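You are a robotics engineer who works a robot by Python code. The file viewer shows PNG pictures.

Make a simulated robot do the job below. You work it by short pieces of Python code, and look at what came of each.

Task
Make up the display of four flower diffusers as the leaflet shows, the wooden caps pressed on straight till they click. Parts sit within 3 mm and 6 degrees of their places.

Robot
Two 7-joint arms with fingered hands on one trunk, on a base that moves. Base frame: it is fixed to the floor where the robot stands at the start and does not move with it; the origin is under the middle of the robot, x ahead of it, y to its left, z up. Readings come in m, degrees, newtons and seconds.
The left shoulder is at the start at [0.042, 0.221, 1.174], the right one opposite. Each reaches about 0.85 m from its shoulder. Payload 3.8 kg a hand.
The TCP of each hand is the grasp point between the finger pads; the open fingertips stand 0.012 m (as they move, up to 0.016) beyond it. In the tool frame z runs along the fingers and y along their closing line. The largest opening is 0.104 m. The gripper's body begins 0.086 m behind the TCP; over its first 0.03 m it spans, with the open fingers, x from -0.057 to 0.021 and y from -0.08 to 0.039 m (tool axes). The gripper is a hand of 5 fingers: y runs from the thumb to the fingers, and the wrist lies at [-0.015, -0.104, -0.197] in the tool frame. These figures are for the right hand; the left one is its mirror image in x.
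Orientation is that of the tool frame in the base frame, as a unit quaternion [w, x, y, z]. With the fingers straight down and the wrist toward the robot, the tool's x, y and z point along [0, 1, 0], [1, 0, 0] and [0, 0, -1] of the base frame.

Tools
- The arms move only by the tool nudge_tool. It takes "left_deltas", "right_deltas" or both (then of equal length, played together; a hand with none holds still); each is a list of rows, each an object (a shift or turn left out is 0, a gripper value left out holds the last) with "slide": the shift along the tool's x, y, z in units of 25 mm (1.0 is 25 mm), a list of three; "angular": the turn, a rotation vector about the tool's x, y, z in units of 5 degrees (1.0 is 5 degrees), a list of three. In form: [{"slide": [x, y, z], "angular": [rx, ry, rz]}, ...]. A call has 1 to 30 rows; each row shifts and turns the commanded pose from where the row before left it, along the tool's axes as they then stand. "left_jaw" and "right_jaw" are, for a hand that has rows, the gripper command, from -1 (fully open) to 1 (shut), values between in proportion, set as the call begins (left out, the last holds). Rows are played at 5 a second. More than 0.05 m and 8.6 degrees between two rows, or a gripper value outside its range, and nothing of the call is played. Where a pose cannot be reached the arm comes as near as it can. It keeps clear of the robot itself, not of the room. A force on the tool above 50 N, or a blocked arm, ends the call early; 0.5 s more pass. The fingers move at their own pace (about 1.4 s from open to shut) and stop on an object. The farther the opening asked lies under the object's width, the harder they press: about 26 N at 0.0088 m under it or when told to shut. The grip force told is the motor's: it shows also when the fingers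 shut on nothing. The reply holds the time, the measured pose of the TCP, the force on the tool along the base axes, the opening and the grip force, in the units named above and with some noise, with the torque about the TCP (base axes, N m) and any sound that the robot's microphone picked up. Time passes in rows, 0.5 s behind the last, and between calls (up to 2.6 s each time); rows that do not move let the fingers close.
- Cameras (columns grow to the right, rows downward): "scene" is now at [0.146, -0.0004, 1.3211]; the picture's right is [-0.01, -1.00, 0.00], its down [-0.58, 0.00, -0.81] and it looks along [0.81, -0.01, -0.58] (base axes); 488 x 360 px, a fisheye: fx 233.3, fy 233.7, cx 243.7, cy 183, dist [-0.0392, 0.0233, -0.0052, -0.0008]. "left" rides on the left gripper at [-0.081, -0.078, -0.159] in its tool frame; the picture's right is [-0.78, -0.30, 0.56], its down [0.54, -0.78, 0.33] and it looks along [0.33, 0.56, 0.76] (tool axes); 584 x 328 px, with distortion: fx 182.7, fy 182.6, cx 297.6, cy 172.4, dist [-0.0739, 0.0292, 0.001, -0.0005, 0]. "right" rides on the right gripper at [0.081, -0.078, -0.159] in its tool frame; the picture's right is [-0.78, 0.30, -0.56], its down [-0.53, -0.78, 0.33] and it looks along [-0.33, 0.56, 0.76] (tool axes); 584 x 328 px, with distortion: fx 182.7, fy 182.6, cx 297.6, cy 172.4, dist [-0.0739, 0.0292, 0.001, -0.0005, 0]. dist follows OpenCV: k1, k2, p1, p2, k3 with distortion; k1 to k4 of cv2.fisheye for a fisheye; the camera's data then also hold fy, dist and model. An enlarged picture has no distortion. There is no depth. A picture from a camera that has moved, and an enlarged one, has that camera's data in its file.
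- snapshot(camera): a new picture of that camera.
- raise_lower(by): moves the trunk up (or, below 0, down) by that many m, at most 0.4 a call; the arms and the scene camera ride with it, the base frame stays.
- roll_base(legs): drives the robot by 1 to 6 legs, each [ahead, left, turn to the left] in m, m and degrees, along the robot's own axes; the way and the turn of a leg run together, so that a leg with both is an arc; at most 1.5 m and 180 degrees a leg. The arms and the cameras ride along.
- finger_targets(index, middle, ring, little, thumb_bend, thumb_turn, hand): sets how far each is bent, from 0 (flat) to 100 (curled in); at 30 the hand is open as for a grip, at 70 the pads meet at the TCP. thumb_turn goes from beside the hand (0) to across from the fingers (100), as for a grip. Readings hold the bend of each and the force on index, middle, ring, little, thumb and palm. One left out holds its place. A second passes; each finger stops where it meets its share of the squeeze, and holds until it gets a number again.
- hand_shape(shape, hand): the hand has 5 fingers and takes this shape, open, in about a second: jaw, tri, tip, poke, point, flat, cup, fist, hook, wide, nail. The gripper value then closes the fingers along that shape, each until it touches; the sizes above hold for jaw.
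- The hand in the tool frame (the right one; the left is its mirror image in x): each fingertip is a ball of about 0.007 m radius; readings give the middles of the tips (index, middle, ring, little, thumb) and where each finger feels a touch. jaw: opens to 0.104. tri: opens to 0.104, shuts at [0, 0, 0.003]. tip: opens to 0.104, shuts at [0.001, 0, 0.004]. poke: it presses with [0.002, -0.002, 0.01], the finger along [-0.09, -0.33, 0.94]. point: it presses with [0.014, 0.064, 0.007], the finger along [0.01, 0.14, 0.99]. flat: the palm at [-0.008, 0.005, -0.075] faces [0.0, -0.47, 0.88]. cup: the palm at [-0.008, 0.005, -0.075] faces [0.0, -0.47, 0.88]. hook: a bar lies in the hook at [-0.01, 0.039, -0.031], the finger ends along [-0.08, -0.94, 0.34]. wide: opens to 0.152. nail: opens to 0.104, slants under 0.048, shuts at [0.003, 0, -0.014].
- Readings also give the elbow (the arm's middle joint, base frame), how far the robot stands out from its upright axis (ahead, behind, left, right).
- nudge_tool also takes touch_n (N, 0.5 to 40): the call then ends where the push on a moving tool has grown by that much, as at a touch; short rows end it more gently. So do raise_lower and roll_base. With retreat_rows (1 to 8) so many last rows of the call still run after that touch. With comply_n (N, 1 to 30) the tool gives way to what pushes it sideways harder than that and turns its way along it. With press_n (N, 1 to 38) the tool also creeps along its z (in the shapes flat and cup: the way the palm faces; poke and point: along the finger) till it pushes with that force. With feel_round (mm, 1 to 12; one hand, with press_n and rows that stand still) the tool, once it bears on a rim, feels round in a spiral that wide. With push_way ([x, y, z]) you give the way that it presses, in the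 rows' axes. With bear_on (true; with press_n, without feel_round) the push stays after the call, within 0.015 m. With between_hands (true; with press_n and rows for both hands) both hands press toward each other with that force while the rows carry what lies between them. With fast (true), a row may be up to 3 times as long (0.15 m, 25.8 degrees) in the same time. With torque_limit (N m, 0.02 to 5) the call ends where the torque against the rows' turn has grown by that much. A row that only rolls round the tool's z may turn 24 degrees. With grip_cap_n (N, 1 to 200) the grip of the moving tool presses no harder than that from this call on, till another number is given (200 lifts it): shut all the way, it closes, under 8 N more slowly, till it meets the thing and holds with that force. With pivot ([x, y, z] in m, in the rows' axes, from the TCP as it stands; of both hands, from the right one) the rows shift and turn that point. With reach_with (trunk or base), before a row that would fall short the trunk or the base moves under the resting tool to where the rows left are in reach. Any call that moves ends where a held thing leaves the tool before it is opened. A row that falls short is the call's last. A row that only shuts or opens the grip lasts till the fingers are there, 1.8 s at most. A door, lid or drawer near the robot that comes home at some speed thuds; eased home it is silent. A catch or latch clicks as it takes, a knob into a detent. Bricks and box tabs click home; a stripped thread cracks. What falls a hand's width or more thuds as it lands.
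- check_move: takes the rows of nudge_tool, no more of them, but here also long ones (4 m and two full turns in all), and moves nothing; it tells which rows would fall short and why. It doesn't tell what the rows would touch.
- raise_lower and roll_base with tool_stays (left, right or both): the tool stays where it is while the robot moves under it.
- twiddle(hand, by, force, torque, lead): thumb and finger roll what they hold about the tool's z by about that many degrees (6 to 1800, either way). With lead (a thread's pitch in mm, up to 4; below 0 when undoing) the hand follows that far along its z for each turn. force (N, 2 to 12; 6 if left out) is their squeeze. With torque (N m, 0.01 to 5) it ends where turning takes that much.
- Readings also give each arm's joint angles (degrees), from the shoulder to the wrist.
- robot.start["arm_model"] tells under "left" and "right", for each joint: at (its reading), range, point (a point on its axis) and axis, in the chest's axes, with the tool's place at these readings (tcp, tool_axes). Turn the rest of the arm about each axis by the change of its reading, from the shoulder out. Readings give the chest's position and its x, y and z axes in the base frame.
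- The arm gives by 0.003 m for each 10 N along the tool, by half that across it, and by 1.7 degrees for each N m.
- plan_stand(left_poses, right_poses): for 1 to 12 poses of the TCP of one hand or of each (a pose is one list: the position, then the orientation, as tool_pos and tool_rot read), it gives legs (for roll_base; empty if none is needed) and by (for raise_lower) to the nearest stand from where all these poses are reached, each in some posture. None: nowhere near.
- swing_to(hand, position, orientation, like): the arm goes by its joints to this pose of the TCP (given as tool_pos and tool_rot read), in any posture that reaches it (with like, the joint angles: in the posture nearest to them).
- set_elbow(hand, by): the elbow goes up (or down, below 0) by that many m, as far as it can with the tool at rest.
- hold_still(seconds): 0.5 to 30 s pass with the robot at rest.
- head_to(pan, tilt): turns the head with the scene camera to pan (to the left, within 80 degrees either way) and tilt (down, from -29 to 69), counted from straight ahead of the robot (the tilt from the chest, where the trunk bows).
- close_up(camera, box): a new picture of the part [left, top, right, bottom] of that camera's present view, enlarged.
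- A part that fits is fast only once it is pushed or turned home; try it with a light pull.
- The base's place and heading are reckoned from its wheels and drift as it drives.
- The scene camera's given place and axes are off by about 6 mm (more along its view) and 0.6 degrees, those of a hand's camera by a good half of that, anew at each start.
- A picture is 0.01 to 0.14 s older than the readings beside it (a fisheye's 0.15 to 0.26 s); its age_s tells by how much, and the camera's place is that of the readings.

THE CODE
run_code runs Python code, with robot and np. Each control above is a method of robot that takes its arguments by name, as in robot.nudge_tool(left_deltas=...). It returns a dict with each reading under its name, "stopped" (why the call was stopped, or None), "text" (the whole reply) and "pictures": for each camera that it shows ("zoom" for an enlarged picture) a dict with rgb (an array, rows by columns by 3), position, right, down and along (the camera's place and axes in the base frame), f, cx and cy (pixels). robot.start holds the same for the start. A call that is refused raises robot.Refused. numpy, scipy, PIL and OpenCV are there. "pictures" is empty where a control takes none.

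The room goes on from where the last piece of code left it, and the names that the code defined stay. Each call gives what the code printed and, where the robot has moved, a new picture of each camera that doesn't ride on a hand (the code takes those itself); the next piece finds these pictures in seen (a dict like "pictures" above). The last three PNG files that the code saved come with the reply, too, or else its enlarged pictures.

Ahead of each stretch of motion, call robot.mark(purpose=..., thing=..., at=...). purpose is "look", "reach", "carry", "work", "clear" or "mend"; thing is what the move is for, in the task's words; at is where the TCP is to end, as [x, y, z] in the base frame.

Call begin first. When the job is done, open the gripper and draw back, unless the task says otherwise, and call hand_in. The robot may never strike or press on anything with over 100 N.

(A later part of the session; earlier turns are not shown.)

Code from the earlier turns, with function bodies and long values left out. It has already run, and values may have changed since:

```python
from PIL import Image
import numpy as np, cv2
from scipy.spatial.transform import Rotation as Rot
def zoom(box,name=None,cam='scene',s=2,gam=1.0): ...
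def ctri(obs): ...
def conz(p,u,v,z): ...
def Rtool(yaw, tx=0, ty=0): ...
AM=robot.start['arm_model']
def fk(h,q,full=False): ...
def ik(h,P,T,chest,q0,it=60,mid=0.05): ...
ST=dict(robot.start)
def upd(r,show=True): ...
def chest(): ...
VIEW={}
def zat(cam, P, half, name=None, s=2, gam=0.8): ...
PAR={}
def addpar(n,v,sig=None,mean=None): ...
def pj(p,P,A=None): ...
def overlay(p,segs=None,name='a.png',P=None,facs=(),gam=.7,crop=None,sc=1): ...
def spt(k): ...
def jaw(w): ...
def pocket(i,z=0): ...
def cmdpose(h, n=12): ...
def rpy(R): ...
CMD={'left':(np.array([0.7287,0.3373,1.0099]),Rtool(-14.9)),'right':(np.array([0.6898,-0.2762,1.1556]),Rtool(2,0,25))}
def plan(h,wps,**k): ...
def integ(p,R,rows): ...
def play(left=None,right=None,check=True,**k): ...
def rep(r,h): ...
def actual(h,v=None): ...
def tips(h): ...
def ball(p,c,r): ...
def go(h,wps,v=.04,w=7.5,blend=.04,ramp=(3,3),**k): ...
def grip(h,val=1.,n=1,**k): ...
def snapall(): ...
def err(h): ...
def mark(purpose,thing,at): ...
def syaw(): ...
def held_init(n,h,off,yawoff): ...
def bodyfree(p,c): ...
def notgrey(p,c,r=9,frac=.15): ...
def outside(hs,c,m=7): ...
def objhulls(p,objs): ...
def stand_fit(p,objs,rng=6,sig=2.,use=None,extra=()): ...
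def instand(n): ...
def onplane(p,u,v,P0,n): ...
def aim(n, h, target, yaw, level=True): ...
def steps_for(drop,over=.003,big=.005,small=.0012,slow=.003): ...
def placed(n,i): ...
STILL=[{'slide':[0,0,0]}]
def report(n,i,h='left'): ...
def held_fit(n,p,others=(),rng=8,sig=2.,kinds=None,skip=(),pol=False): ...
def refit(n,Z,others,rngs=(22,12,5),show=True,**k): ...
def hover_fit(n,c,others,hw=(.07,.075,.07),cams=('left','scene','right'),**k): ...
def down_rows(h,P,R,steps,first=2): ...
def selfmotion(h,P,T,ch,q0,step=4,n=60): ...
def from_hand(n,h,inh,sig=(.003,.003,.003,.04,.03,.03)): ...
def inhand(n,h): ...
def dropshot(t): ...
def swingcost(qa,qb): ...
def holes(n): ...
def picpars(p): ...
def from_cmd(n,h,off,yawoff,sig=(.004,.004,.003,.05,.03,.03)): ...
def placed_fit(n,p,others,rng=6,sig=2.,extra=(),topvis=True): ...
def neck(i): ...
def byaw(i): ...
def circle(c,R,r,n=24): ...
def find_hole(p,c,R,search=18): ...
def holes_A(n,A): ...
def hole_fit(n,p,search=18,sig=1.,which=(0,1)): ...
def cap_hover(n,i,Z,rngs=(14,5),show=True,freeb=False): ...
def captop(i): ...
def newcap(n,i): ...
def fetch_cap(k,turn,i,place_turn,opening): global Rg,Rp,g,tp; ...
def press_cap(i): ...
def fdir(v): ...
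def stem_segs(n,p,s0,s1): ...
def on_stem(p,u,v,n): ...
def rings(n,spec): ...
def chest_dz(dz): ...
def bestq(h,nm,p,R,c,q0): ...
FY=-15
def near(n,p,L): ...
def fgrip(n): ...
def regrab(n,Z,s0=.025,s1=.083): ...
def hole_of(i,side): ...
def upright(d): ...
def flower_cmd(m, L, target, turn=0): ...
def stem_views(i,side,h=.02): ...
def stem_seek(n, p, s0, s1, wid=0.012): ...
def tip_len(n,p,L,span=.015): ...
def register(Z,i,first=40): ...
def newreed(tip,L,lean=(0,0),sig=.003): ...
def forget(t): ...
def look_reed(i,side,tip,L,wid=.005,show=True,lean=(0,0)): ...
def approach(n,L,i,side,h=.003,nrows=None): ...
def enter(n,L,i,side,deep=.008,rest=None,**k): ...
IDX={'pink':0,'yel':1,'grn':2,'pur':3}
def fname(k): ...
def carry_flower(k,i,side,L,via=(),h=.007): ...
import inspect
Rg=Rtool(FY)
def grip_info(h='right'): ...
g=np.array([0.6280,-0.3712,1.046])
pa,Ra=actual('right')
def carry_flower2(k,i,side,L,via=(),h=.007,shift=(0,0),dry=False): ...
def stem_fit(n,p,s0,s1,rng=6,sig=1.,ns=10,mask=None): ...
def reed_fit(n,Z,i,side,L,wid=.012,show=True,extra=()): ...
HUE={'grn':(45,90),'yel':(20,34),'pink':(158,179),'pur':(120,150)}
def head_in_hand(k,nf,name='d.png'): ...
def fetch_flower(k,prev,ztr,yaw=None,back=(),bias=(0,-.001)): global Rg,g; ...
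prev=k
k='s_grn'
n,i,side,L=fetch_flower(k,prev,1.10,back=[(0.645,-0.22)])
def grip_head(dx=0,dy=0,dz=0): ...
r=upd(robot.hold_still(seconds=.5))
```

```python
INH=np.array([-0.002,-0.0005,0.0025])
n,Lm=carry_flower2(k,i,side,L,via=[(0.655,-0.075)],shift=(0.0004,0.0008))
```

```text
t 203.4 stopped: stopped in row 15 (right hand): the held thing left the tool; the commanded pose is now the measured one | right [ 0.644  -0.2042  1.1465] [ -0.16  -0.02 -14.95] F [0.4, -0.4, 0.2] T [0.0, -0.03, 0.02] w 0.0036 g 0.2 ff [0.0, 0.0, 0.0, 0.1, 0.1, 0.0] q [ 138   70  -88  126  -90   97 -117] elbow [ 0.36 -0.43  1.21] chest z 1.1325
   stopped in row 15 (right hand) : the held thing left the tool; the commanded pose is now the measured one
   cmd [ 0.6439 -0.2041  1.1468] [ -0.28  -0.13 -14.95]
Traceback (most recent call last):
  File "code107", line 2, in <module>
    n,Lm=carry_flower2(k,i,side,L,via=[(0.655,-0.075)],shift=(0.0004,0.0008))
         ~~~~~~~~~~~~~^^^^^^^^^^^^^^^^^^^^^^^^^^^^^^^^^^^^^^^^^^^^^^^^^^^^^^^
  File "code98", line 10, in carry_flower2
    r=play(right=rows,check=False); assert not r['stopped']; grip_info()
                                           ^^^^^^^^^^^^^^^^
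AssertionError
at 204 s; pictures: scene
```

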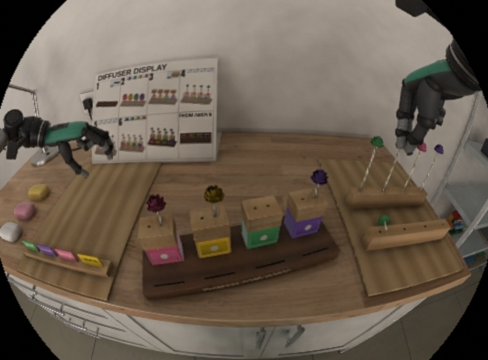

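```python
print(ST['text'][:1500])
snapall()
z=zoom([335,170,455,290],'a.png','scene',2,0.8)
Image.fromarray(cv2.resize(VIEW['right']['rgb'],None,fx=2,fy=2,interpolation=cv2.INTER_CUBIC)).save('b.png')
```

```text
time: 0.0
left_tool_pos: [0.3672, 0.4692, 1.1151]
left_tool_rot: [0.0, 0.707, 0.707, -0.001]
left_contact_force: [-0.2, -0.4, 0.3]
left_wrist_torque: [-0.03, 0.0, 0.0]
left_width: 0.1038
left_gripper_force: 0.1
left_shape: jaw
left_bend: [30.0, 30.0, 30.0, 30.0, 30.0, 97.0]
left_finger forces: [0.1, 0.0, 0.0, 0.1, 0.0, 0.0]
left_fingertips: [[-0.0061, 0.059, 0.003], [0.0106, 0.0588, 0.0037], [0.0275, 0.0602, 0.0002], [0.0431, 0.0574, -0.0183], [0.001, -0.059, 0.0023]]
left_joint angles: [3.1, 62.3, 50.4, 118.2, 74.4, -105.1, 6.2]
left_elbow: [0.0558, 0.4902, 1.0557]
right_tool_pos: [0.492, -0.0137, 1.1639]
right_tool_rot: [0.0, 0.708, 0.707, -0.001]
right_contact_force: [-0.3, 0.8, -0.2]
right_wrist_torque: [-0.01, 0.0, 0.03]
right_width: 0.1035
right_gripper_force: 0.1
right_shape: jaw
right_bend: [30.0, 30.0, 30.0, 30.0, 30.0, 97.0]
right_finger forces: [0.0, 0.1, 0.0, 0.1, 0.1, 0.1]
right_fingertips: [[0.0065, 0.0581, 0.0031], [-0.0114, 0.0589, 0.0039], [-0.0275, 0.0594, -0.0002], [-0.0425, 0.0571, -0.0192], [0.0005, -0.059, 0.0021]]
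right_joint angles: [99.0, 22.5, -61.1, 102.0, -119.5, 108.2, -113.5]
right_elbow: [0.3187, -0.3094, 1.2012]
trunk travel left (down, up): [-0.25, 0.206]
robot x, y, heading: [-0.0005, -0.0012, 0.1]
stands out: [0.568, 0.316, 0.553, 0.379]
chest position: [0.0029, 0.0004, 1.1783]
chest axes: [[0.9936, 0.0, -0.113], [0.0, 1.0, -0.0001], [0.113, 0.0001, 0.9936]]
head pan, tilt: [-0.3, 29.0]
at 204 s; pictures: a.png, b.png
```

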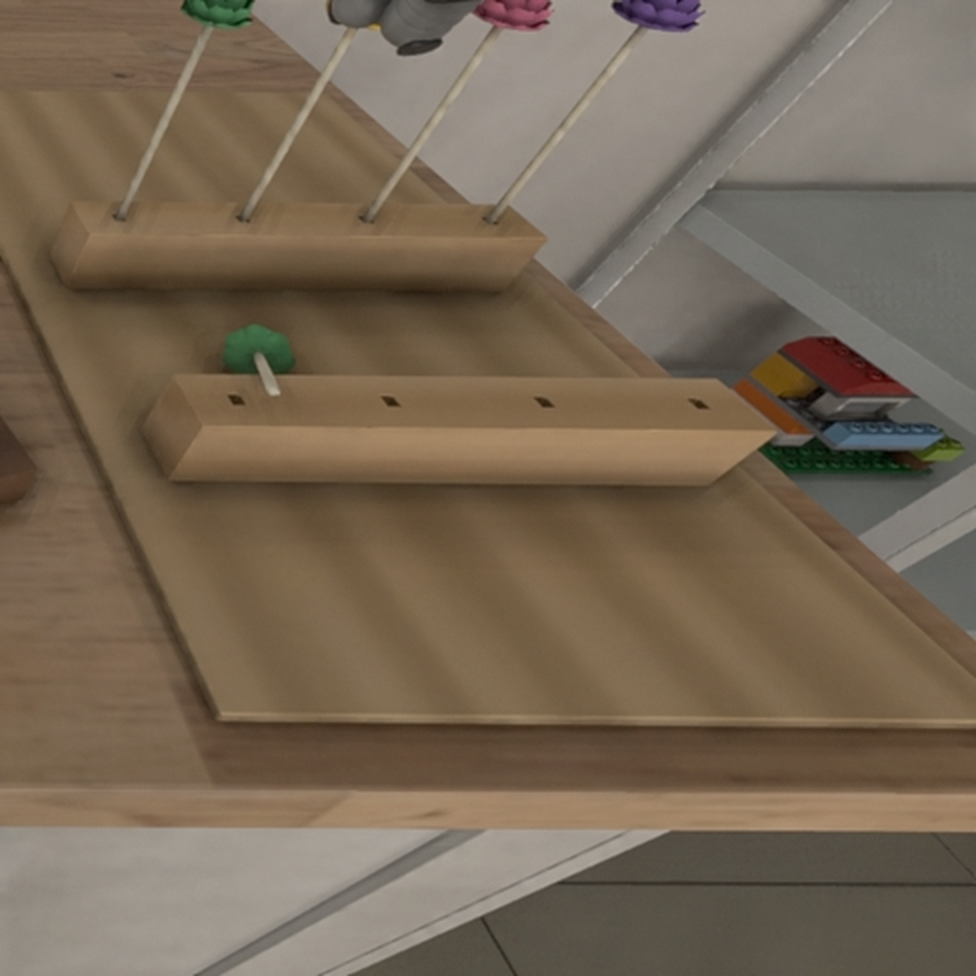

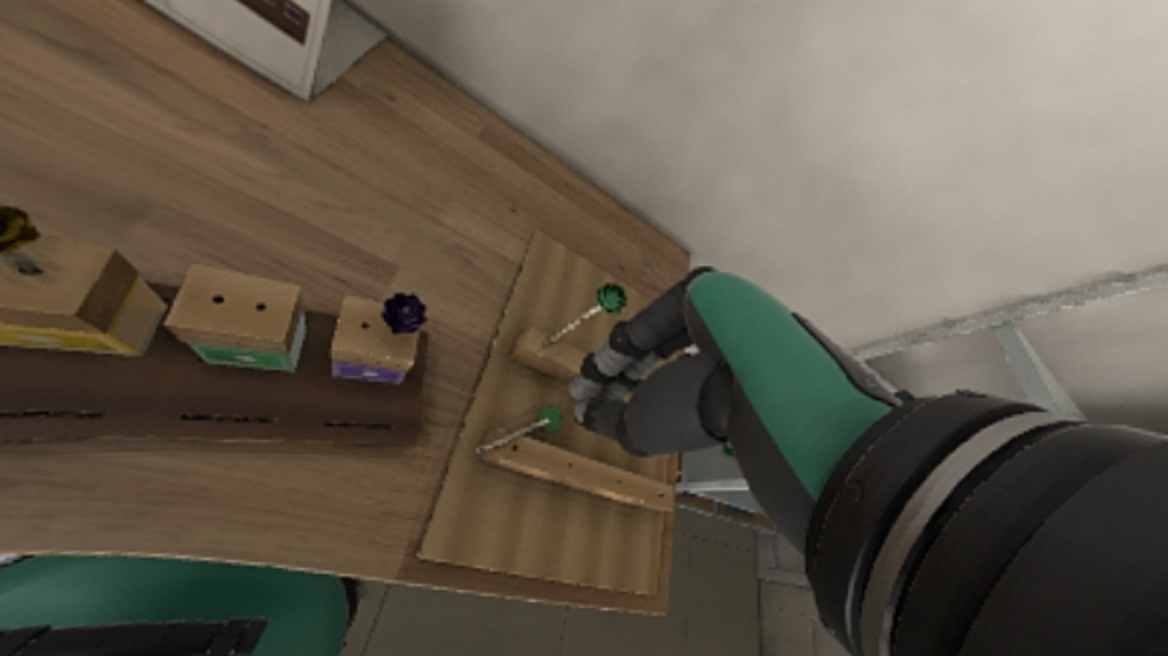

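```python
c0=np.array([0.66,-0.26,0.955])
ZS=zat('scene',c0,.06,'a.png'); ZR=zat('right',c0,.07,'b.png'); ZL=zat('left',c0,.08,'c.png')
```

```text
at 204 s; pictures: a.png, b.png, c.png
```

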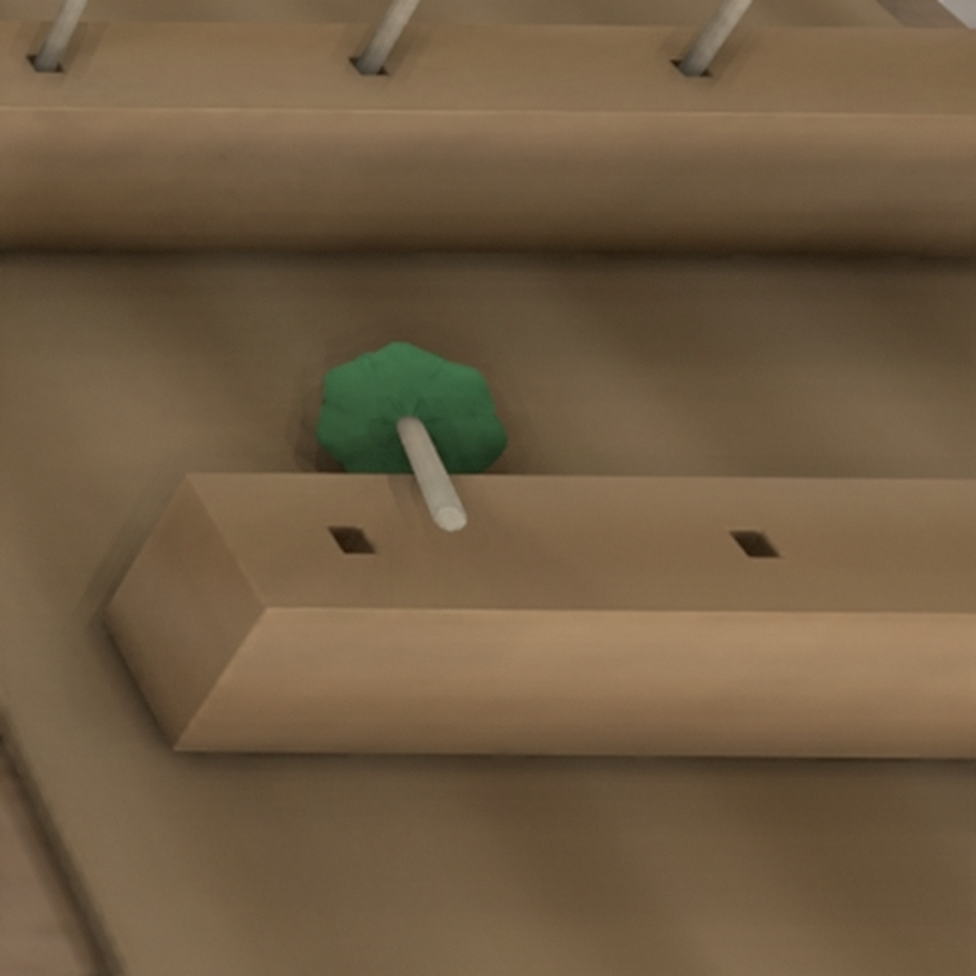

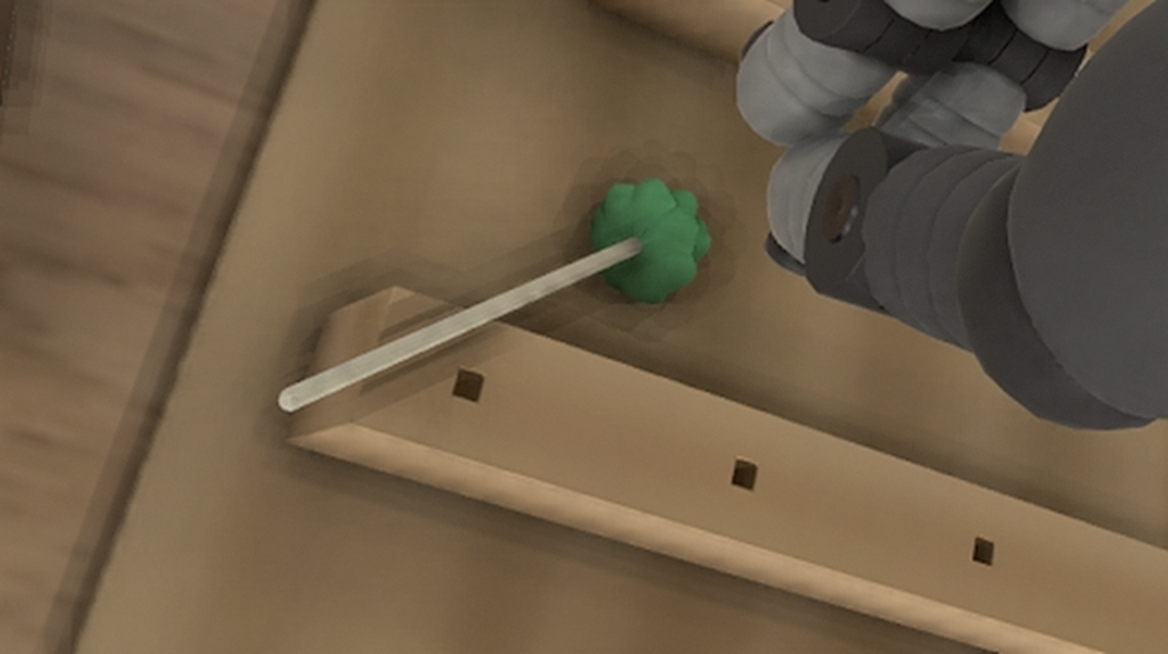

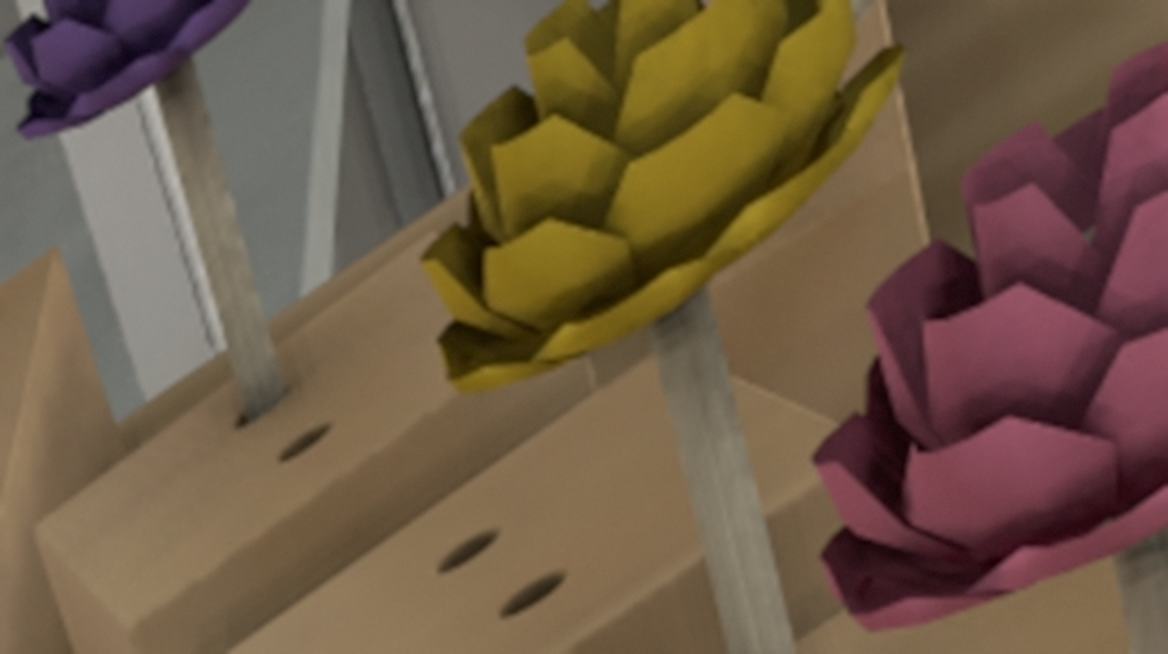

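```python
pts={'tip':((451,518),(288,403)),'root':((407,421),(636,245)),'h1':((352,540),(468,385)),'h2':((755,544),(744,474)),'c_bl':((189,475),(396,287)),'c_fl':((266,607),(352,423)),'c_fl0':((175,750),(288,440))}
W={}
for kk,(a,b) in pts.items():
    W[kk]=ctri([(ZS,*a),(ZR,*b)]); print(kk,W[kk])
tipW=np.array(W['tip'][0]); rootW=np.array(W['root'][0]); dW=(rootW-tipW); print(np.linalg.norm(dW)); dW/=np.linalg.norm(dW); print(dW,np.degrees(np.arcsin(dW[2])),np.degrees(np.arctan2(dW[1],dW[0])))
print(AM['right']['rg'],AM['left']['rg']); print(ST['right_joint angles'],ST['left_joint angles'],ST['chest position'],ST['chest axes'],ST['stands out'],ST['trunk travel left (down, up)'])
```

```text
tip (array([ 0.6166, -0.1932,  1.0094]), [np.float64(11.8), np.float64(11.8)])
root (array([ 0.6825, -0.2798,  0.9348]), [np.float64(2.2), np.float64(2.2)])
h1 (array([ 0.6433, -0.2362,  0.9546]), [np.float64(0.2), np.float64(0.2)])
h2 (array([ 0.6358, -0.3018,  0.9543]), [np.float64(0.1), np.float64(0.1)])
c_bl (array([ 0.6593, -0.2179,  0.9539]), [np.float64(0.1), np.float64(0.1)])
c_fl (array([ 0.6325, -0.2144,  0.9542]), [np.float64(0.3), np.float64(0.3)])
c_fl0 (array([ 0.6326, -0.2148,  0.9145]), [np.float64(0.1), np.float64(0.1)])
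0.13199479333287803
[ 0.4992 -0.6562 -0.5658] -34.461184391918586 -52.734426520378655
[[ -66.  170.]
 [ -23.  147.]
 [-147.  147.]
 [   2.  144.]
 [-164.  164.]
 [-115.  115.]
 [-172.  172.]] [[ -66.  170.]
 [ -23.  147.]
 [-147.  147.]
 [   2.  144.]
 [-164.  164.]
 [-115.  115.]
 [-172.  172.]]
[138.5, 69.6, -88.3, 126.0, -90.3, 97.2, -116.8] [99.2, 76.3, -81.8, 85.5, 135.9, -62.6, -58.7] [0.2699, 0.0659, 1.1325] [[0.9809, -0.1033, -0.1648], [0.105, 0.9945, 0.0013], [0.1638, -0.0186, 0.9863]] [0.602, 0.391, 0.552, 0.552] [-0.205, 0.251]
at 204 s; pictures: none, as the robot has not moved
```

```python
r=upd(robot.hold_still(seconds=1.5)); print(r.get('sound'),r['text'][-300:])
snapall()
ZS=zat('scene',c0,.06,'a.png'); ZR=zat('right',c0,.07,'b.png')
```

```text
None 1.206]
trunk travel left (down, up): [-0.205, 0.251]
robot x, y, heading: [0.25, 0.0687, -6.4]
stands out: [0.603, 0.391, 0.554, 0.551]
chest position: [0.2698, 0.0687, 1.1326]
chest axes: [[0.9808, -0.1035, -0.1652], [0.1049, 0.9945, -0.0001], [0.1643, -0.0173, 0.9863]]
head pan, tilt: [-0.3, 29.0]
at 205 s; pictures: scene, a.png, b.png
```

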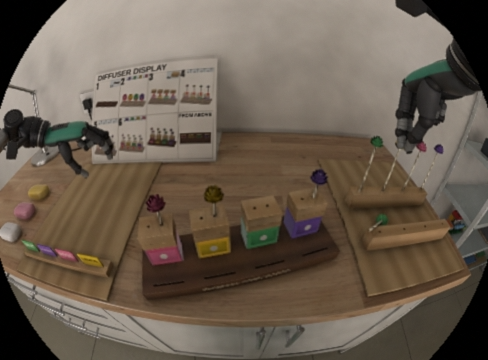

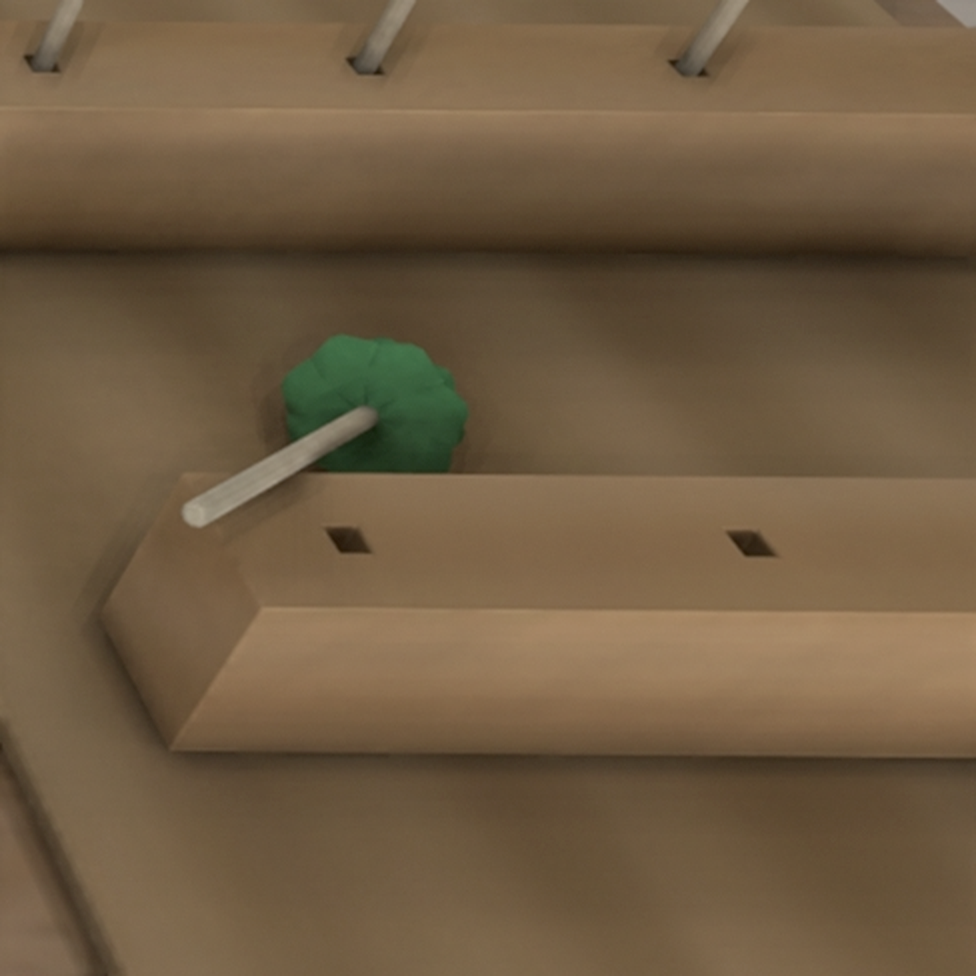

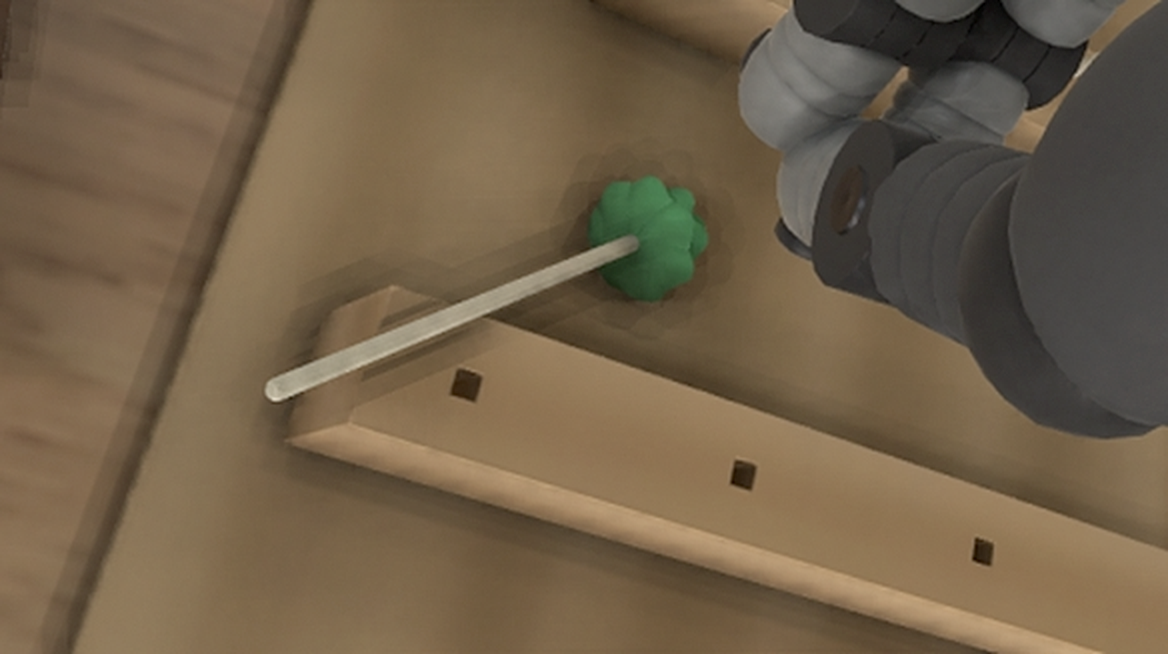

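```python
pts={'tip':((195,513),(275,390)),'root':((368,416),(633,243)),'h1':((349,540),(466,384))}
for kk,(a,b) in pts.items():
    W[kk]=ctri([(ZS,*a),(ZR,*b)]); print(kk,W[kk])
tipW=np.array(W['tip'][0]); rootW=np.array(W['root'][0]); dW=(rootW-tipW); print(np.linalg.norm(dW)); dW/=np.linalg.norm(dW); print(dW,np.degrees(np.arcsin(dW[2])),np.degrees(np.arctan2(dW[1],dW[0])))
r=upd(robot.hold_still(seconds=1.0)); snapall()
ZS2=zat('scene',c0,.06); ZR2=zat('right',c0,.07)
overlay(ZS2,[np.array([tipW,rootW])],'a.png'); overlay(ZR2,[np.array([tipW,rootW])],'b.png');
print(hole_of(2,'R'),hole_of(2,'L'),[hole_of(j,'R') for j in range(4)])
```

```text
tip (array([ 0.6318, -0.1909,  0.9817]), [np.float64(0.3), np.float64(0.3)])
root (array([ 0.6853, -0.2786,  0.9317]), [np.float64(0.3), np.float64(0.3)])
h1 (array([ 0.6434, -0.2357,  0.9546]), [np.float64(0.1), np.float64(0.1)])
0.11428694041955965
[ 0.4677 -0.7677 -0.438 ] -25.97764537096827 -58.649874496335734
[ 0.6915 -0.0178  1.0065] [0.6885 0.003  1.0065] [array([0.6652, 0.1488, 1.0065]), array([0.6781, 0.0657, 1.0065]), array([ 0.6915, -0.0178,  1.0065]), array([ 0.7032, -0.1002,  1.0065])]
at 206 s; pictures: scene, a.png, b.png
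```

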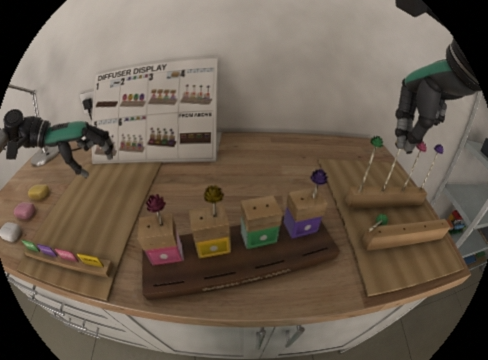

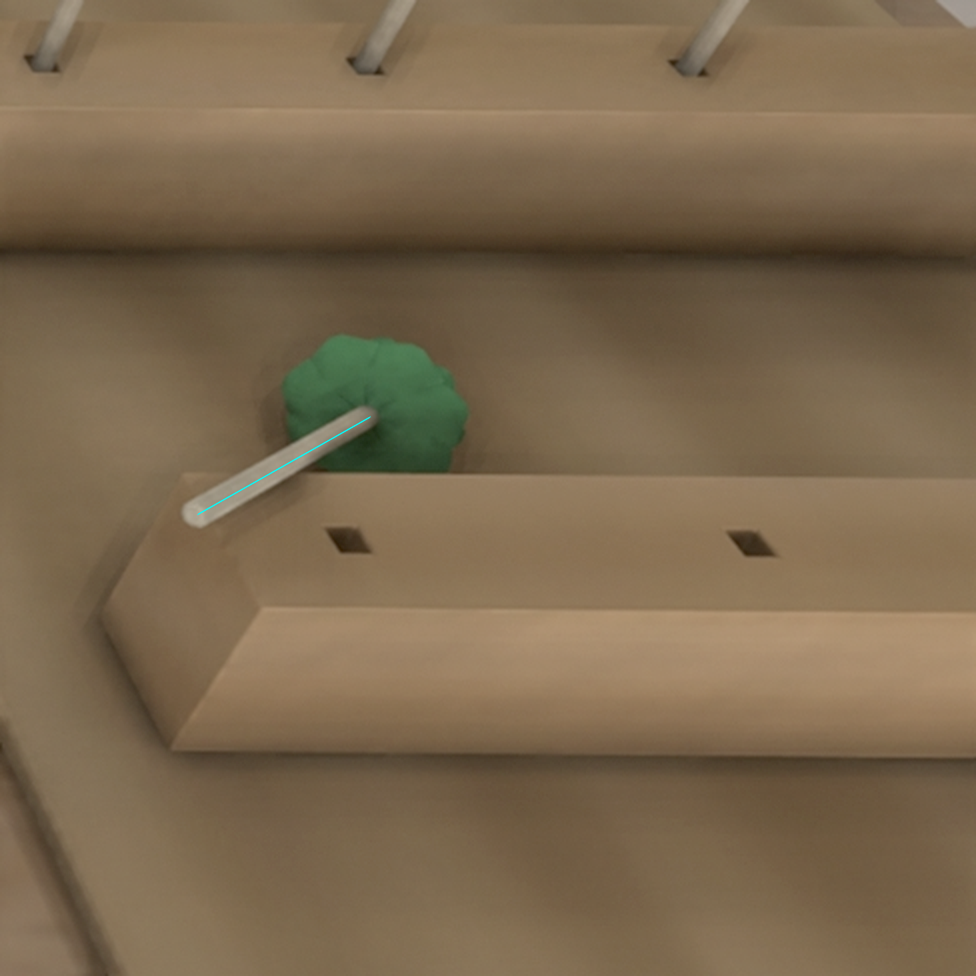

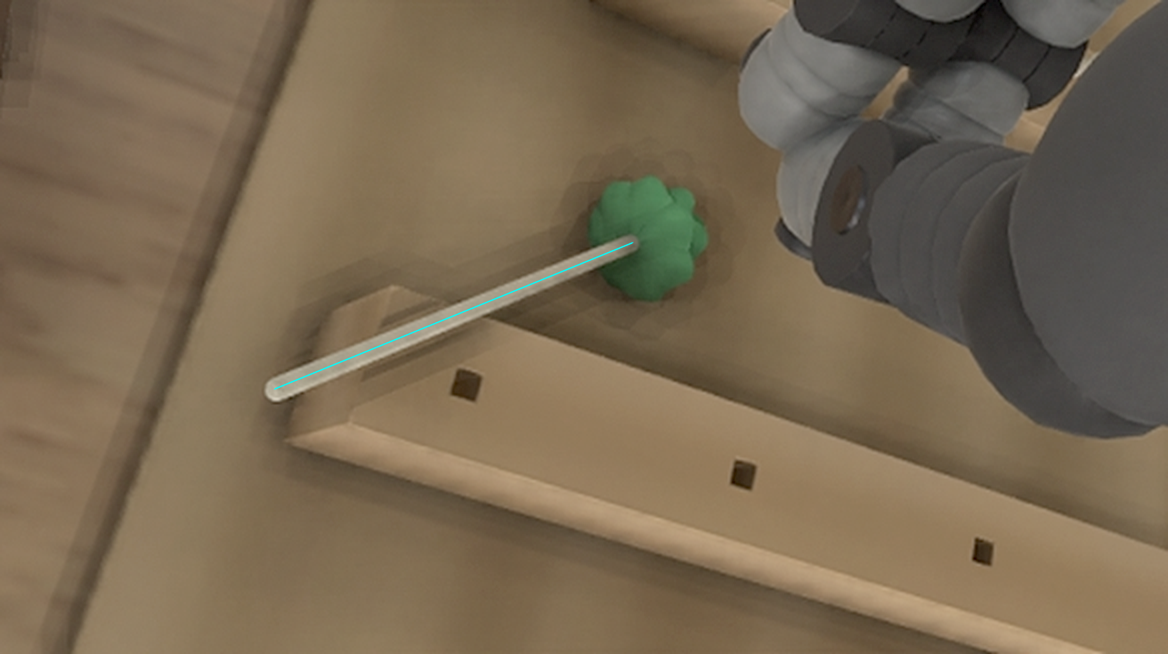

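```python
ch=chest(); qR=np.array(ST['right_joint angles']); qL=np.array(ST['left_joint angles'])
for h,q in(('right',qR),('left',qL)):
    p,R,ax,pp=fk(h,q,True); print(h,np.round(pp@ch[1].T+ch[0],3).tolist())
def Rpick(phi,sgn):
    x=sgn*dW; z=np.array([0,0,-1.]); z=z-(z@x)*x; z/=np.linalg.norm(z); z=Rot.from_rotvec(dW*np.radians(phi)).apply(z); return np.c_[x,np.cross(z,x),z]
def Rfin(psi,sgn):
    x=np.array([0,0,sgn*1.]); z=np.array([np.cos(np.radians(psi)),np.sin(np.radians(psi)),0]); return np.c_[x,np.cross(z,x),z]
rng_=np.random.default_rng(0)
def allsol(h,P,R,n=14):
    rg=AM[h]['rg']; out=[]
    for j in range(n):
        q,e,a,el=ik(h,P,R,ch,rg[:,0]+(rg[:,1]-rg[:,0])*rng_.uniform(.15,.85,7),it=70)
        if e<1.5 and a<1 and not any(np.abs(q-o[0]).max()<30 for o in out): out.append((q,el,np.minimum(q-rg[:,0],rg[:,1]-q).min()))
    return out
Pg=tipW+dW*.035
for sgn in(-1,1):
    for phi in(-60,-30,0,30,60,90):
        R=Rpick(phi,sgn); S=allsol('right',Pg,R); print('pick',sgn,phi,'z',np.round(R[:,2],2),'wrist',np.round(Pg+R@[-.015,-.104,-.197],2),[(np.round(q).astype(int).tolist(),round(el[2],2),round(m)) for q,el,m in S])
Pf=hole_of(2,'R')+[0,0,.02]
for sgn in(-1,1):
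    for psi in(-90,-60,-30,0,30,60,90):
        R=Rfin(psi,sgn); S=allsol('right',Pf,R); print('fin',sgn,psi,'wrist',np.round(Pf+R@[-.015,-.104,-.197],2),[(np.round(q).astype(int).tolist(),round(el[2],2),round(m)) for q,el,m in S])
```

```text
right [[0.293, -0.087, 1.126], [0.286, -0.155, 1.126], [0.3, -0.24, 1.145], [0.357, -0.428, 1.208], [0.427, -0.364, 1.263], [0.538, -0.189, 1.345], [0.57, -0.198, 1.301]]
left [[0.325, 0.216, 1.126], [0.332, 0.284, 1.126], [0.362, 0.367, 1.126], [0.458, 0.549, 1.13], [0.566, 0.551, 1.144], [0.779, 0.493, 1.175], [0.799, 0.451, 1.145]]
pick -1 -60 z [-0.85 -0.26 -0.45] wrist [ 0.8  -0.24  1.13] [([123, 39, -126, 78, -47, 102, 167], np.float64(1.21), 5), ([108, 44, -102, 78, 121, -110, -7], np.float64(1.15), 5)]
pick -1 -30 z [-0.62  0.06 -0.78] wrist [ 0.71 -0.31  1.16] [([86, 64, -68, 97, 112, -95, -1], np.float64(1.1), 20), ([141, -23, 138, 97, -120, -88, -86], np.float64(1.29), 0), ([-41, 121, 46, 97, 135, -77, -13], np.float64(1.22), 25), ([141, -23, 139, 97, 60, 88, 95], np.float64(1.29), 0), ([-25, 138, 17, 97, -22, 67, 152], np.float64(1.29), 9)]
pick -1 0 z [-0.23  0.37 -0.9 ] wrist [ 0.61 -0.36  1.14] [([-17, 94, 26, 115, 126, -56, -12], np.float64(1.15), 29), ([42, 86, -29, 115, -61, 62, 172], np.float64(1.11), 0), ([-2, 131, -8, 115, -2, 40, 129], np.float64(1.3), 16), ([22, 69, 0, 115, 105, -76, -2], np.float64(1.03), 29), ([91, 88, -80, 115, 122, -60, -10], np.float64(1.13), 29), ([147, -18, 137, 115, 83, 86, 75], np.float64(1.32), 5)]
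pick -1 30 z [ 0.23  0.58 -0.78] wrist [ 0.52 -0.37  1.07] [([37, 112, -49, 128, 15, 23, 97], np.float64(1.21), 16), ([-40, 66, 46, 128, -59, 37, 158], np.float64(1.05), 14), ([110, 107, -111, 128, 138, -29, -35], np.float64(1.1), 16), ([1, 29, 31, 128, -92, 77, 169], np.float64(0.88), 3), ([-3, 35, 30, 128, 91, -71, -11], np.float64(0.89), 16)]
pick -1 60 z [ 0.63  0.64 -0.45] wrist [ 0.47 -0.35  0.97] [([-11, 6, 34, 132, 98, -58, -37], np.float64(0.85), 12), ([-19, 18, 31, 132, -71, 45, 139], np.float64(0.87), 12), ([23, 109, -58, 132, 76, 51, 25], np.float64(1.2), 12), ([-42, 50, 32, 132, -11, 21, 93], np.float64(1.0), 12), ([-59, 63, 41, 132, -149, -24, -124], np.float64(1.06), 7), ([78, 107, -105, 132, 62, 37, 33], np.float64(1.14), 12)]
pick -1 90 z [ 0.85  0.52 -0.  ] wrist [ 0.46 -0.29  0.87] [([-31, 40, 8, 124, 32, 42, 35], np.float64(0.94), 20), ([-3, 86, -40, 124, 76, 76, 7], np.float64(1.08), 20), ([-16, -10, 27, 124, 130, -50, -78], np.float64(0.85), 13), ([-24, 12, 17, 124, -17, 38, 76], np.float64(0.88), 20), ([32, 87, -76, 124, 78, 78, 7], np.float64(1.09), 20), ([-32, 47, 6, 124, -139, -45, -152], np.float64(0.96), 20), ([7, 87, -51, 124, -103, -77, -172], np.float64(1.09), 0)]
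pick 1 -60 z [-0.85 -0.26 -0.45] wrist [ 0.83 -0.09  0.98] []
pick 1 -30 z [-0.62  0.06 -0.78] wrist [ 0.83 -0.15  1.08] []
pick 1 0 z [-0.23  0.37 -0.9 ] wrist [ 0.77 -0.23  1.15] [([-44, 145, 38, 86, -39, 109, -17], np.float64(1.26), 2), ([129, 41, -129, 86, 134, -114, 169], np.float64(1.23), 1)]
pick 1 30 z [ 0.23  0.58 -0.78] wrist [ 0.68 -0.29  1.17] [([107, 69, -91, 105, -60, 102, 1], np.float64(1.14), 13), ([-26, 125, 29, 105, -40, 85, -14], np.float64(1.26), 22), ([150, -23, 145, 105, 42, 86, -84], np.float64(1.32), 0), ([150, -23, 144, 105, -138, -86, 96], np.float64(1.32), 0), ([-22, 129, 24, 105, 143, -82, 163], np.float64(1.27), 9)]
pick 1 60 z [ 0.63  0.64 -0.45] wrist [ 0.58 -0.34  1.14] [([152, -20, 139, 123, 68, 81, -105], np.float64(1.34), 3), ([-14, 85, 28, 123, -64, 76, -3], np.float64(1.11), 21), ([12, 115, -11, 123, -38, 55, -21], np.float64(1.24), 21), ([90, 92, -78, 123, -60, 72, -5], np.float64(1.13), 21), ([150, -23, 136, 123, -110, -84, 74], np.float64(1.33), 0)]
pick 1 90 z [ 0.85  0.52 -0.  ] wrist [ 0.5  -0.35  1.07] [([-20, 46, 35, 135, -84, 69, -9], np.float64(0.95), 9), ([-29, 54, 40, 135, 102, -60, 170], np.float64(0.99), 2), ([56, 112, -66, 135, -30, 27, -43], np.float64(1.19), 9), ([72, 110, -79, 135, 139, -30, 146], np.float64(1.16), 9), ([7, 138, -34, 135, -131, -34, 69], np.float64(1.33), 9), ([149, -8, 139, 135, 94, 87, -131], np.float64(1.33), 8)]
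fin -1 -90 wrist [0.59 0.18 1.04] [([138, -23, -130, 96, 80, -115, 56], np.float64(1.27), 0), ([31, -19, -53, 96, -92, -103, -35], np.float64(0.88), 4), ([30, -20, -52, 96, 87, 102, 145], np.float64(0.88), 3), ([138, -23, -130, 96, -100, 115, -124], np.float64(1.27), 0)]
fin -1 -60 wrist [0.5  0.1  1.04] [([20, -4, -58, 124, -75, -83, -42], np.float64(0.84), 19), ([14, -7, -55, 124, 102, 77, 136], np.float64(0.84), 16)]
fin -1 -30 wrist [ 0.47 -0.01  1.04] []
fin -1 0 wrist [ 0.49 -0.12  1.04] []
fin -1 30 wrist [ 0.57 -0.21  1.04] [([116, 74, -124, 133, -141, -22, 129], np.float64(1.14), 11), ([10, 23, -3, 133, 92, -60, -134], np.float64(0.86), 11), ([38, 71, -42, 133, -29, 20, 9], np.float64(1.03), 11), ([11, 27, -5, 133, -85, 56, 46], np.float64(0.87), 11), ([84, 77, -91, 133, 16, 18, -31], np.float64(1.1), 11)]
fin -1 60 wrist [ 0.68 -0.24  1.04] [([30, 19, -5, 107, 114, -91, -145], np.float64(0.88), 24), ([128, 54, -139, 107, -155, -63, 147], np.float64(1.2), 8), ([74, 63, -73, 107, -11, 60, -3], np.float64(1.06), 37), ([-47, 131, 32, 107, 33, 66, -38], np.float64(1.22), 16), ([-40, 141, 21, 107, -136, -72, 134], np.float64(1.26), 6)]
fin -1 90 wrist [ 0.8  -0.21  1.04] [([-63, 146, 47, 78, 19, 99, -28], np.float64(1.18), 1), ([52, 18, -21, 78, 131, -114, -155], np.float64(0.94), 1), ([76, 40, -69, 78, -18, 99, 2], np.float64(1.04), 16)]
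fin 1 -90 wrist [0.8  0.18 1.01] []
fin 1 -60 wrist [0.68 0.2  1.01] []
fin 1 -30 wrist [0.57 0.17 1.01] [([18, -22, -50, 99, 71, 107, -32], np.float64(0.87), 1), ([21, -19, -52, 99, -105, -110, 147], np.float64(0.87), 4)]
fin 1 0 wrist [0.49 0.09 1.01] [([143, -17, -132, 125, -108, 110, 73], np.float64(1.3), 5), ([6, -5, -53, 125, 89, 82, -38], np.float64(0.84), 18), ([9, -3, -55, 125, -89, -85, 142], np.float64(0.84), 19)]
fin 1 30 wrist [ 0.47 -0.03  1.01] [([-4, 10, -40, 144, -57, -52, 131], np.float64(0.84), 0), ([148, -8, -145, 144, -148, 102, 77], np.float64(1.33), 0), ([109, 32, -125, 144, -10, -112, -154], np.float64(1.15), 0), ([3, 18, -43, 144, 125, 61, -42], np.float64(0.84), 0)]
fin 1 60 wrist [ 0.5  -0.14  1.01] []
fin 1 90 wrist [ 0.59 -0.21  1.01] [([87, 74, -99, 128, -119, -14, -77], np.float64(1.1), 16), ([11, 37, -10, 128, -88, 37, -134], np.float64(0.89), 16), ([9, 16, -1, 128, 81, -55, 44], np.float64(0.85), 16), ([69, 74, -80, 128, 47, 11, 115], np.float64(1.08), 16), ([-43, 122, 26, 128, 88, 36, 89], np.float64(1.2), 16)]
at 206 s; pictures: none, as the robot has not moved
```

```python
snapall()
z1=zoom([0,70,130,190],'a.png','scene',2,0.6)
z2=zoom([370,0,488,160],'b.png','scene',2,0.6)
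pa,Ra=actual('right'); z3=zat('left',pa+Ra@[0,-.05,-.12],.17,'c.png',gam=.6)
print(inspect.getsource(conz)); 
for uv in[(220,716),(210,790),(960,787),(5,792)]: pass
S=VIEW['scene']
print([np.round(conz(S,u,v,.911),3) for u,v in[(100,308),(200,318),(300,317),(380,305),(440,291)]])
```

```text
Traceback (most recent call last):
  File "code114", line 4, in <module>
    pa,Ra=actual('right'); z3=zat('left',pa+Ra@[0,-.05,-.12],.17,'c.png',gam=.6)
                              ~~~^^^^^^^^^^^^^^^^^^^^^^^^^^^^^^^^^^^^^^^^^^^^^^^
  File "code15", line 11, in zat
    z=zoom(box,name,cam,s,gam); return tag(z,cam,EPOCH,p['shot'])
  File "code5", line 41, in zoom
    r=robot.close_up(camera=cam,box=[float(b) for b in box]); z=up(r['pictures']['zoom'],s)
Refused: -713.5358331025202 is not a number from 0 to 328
at 206 s; pictures: a.png, b.png
```

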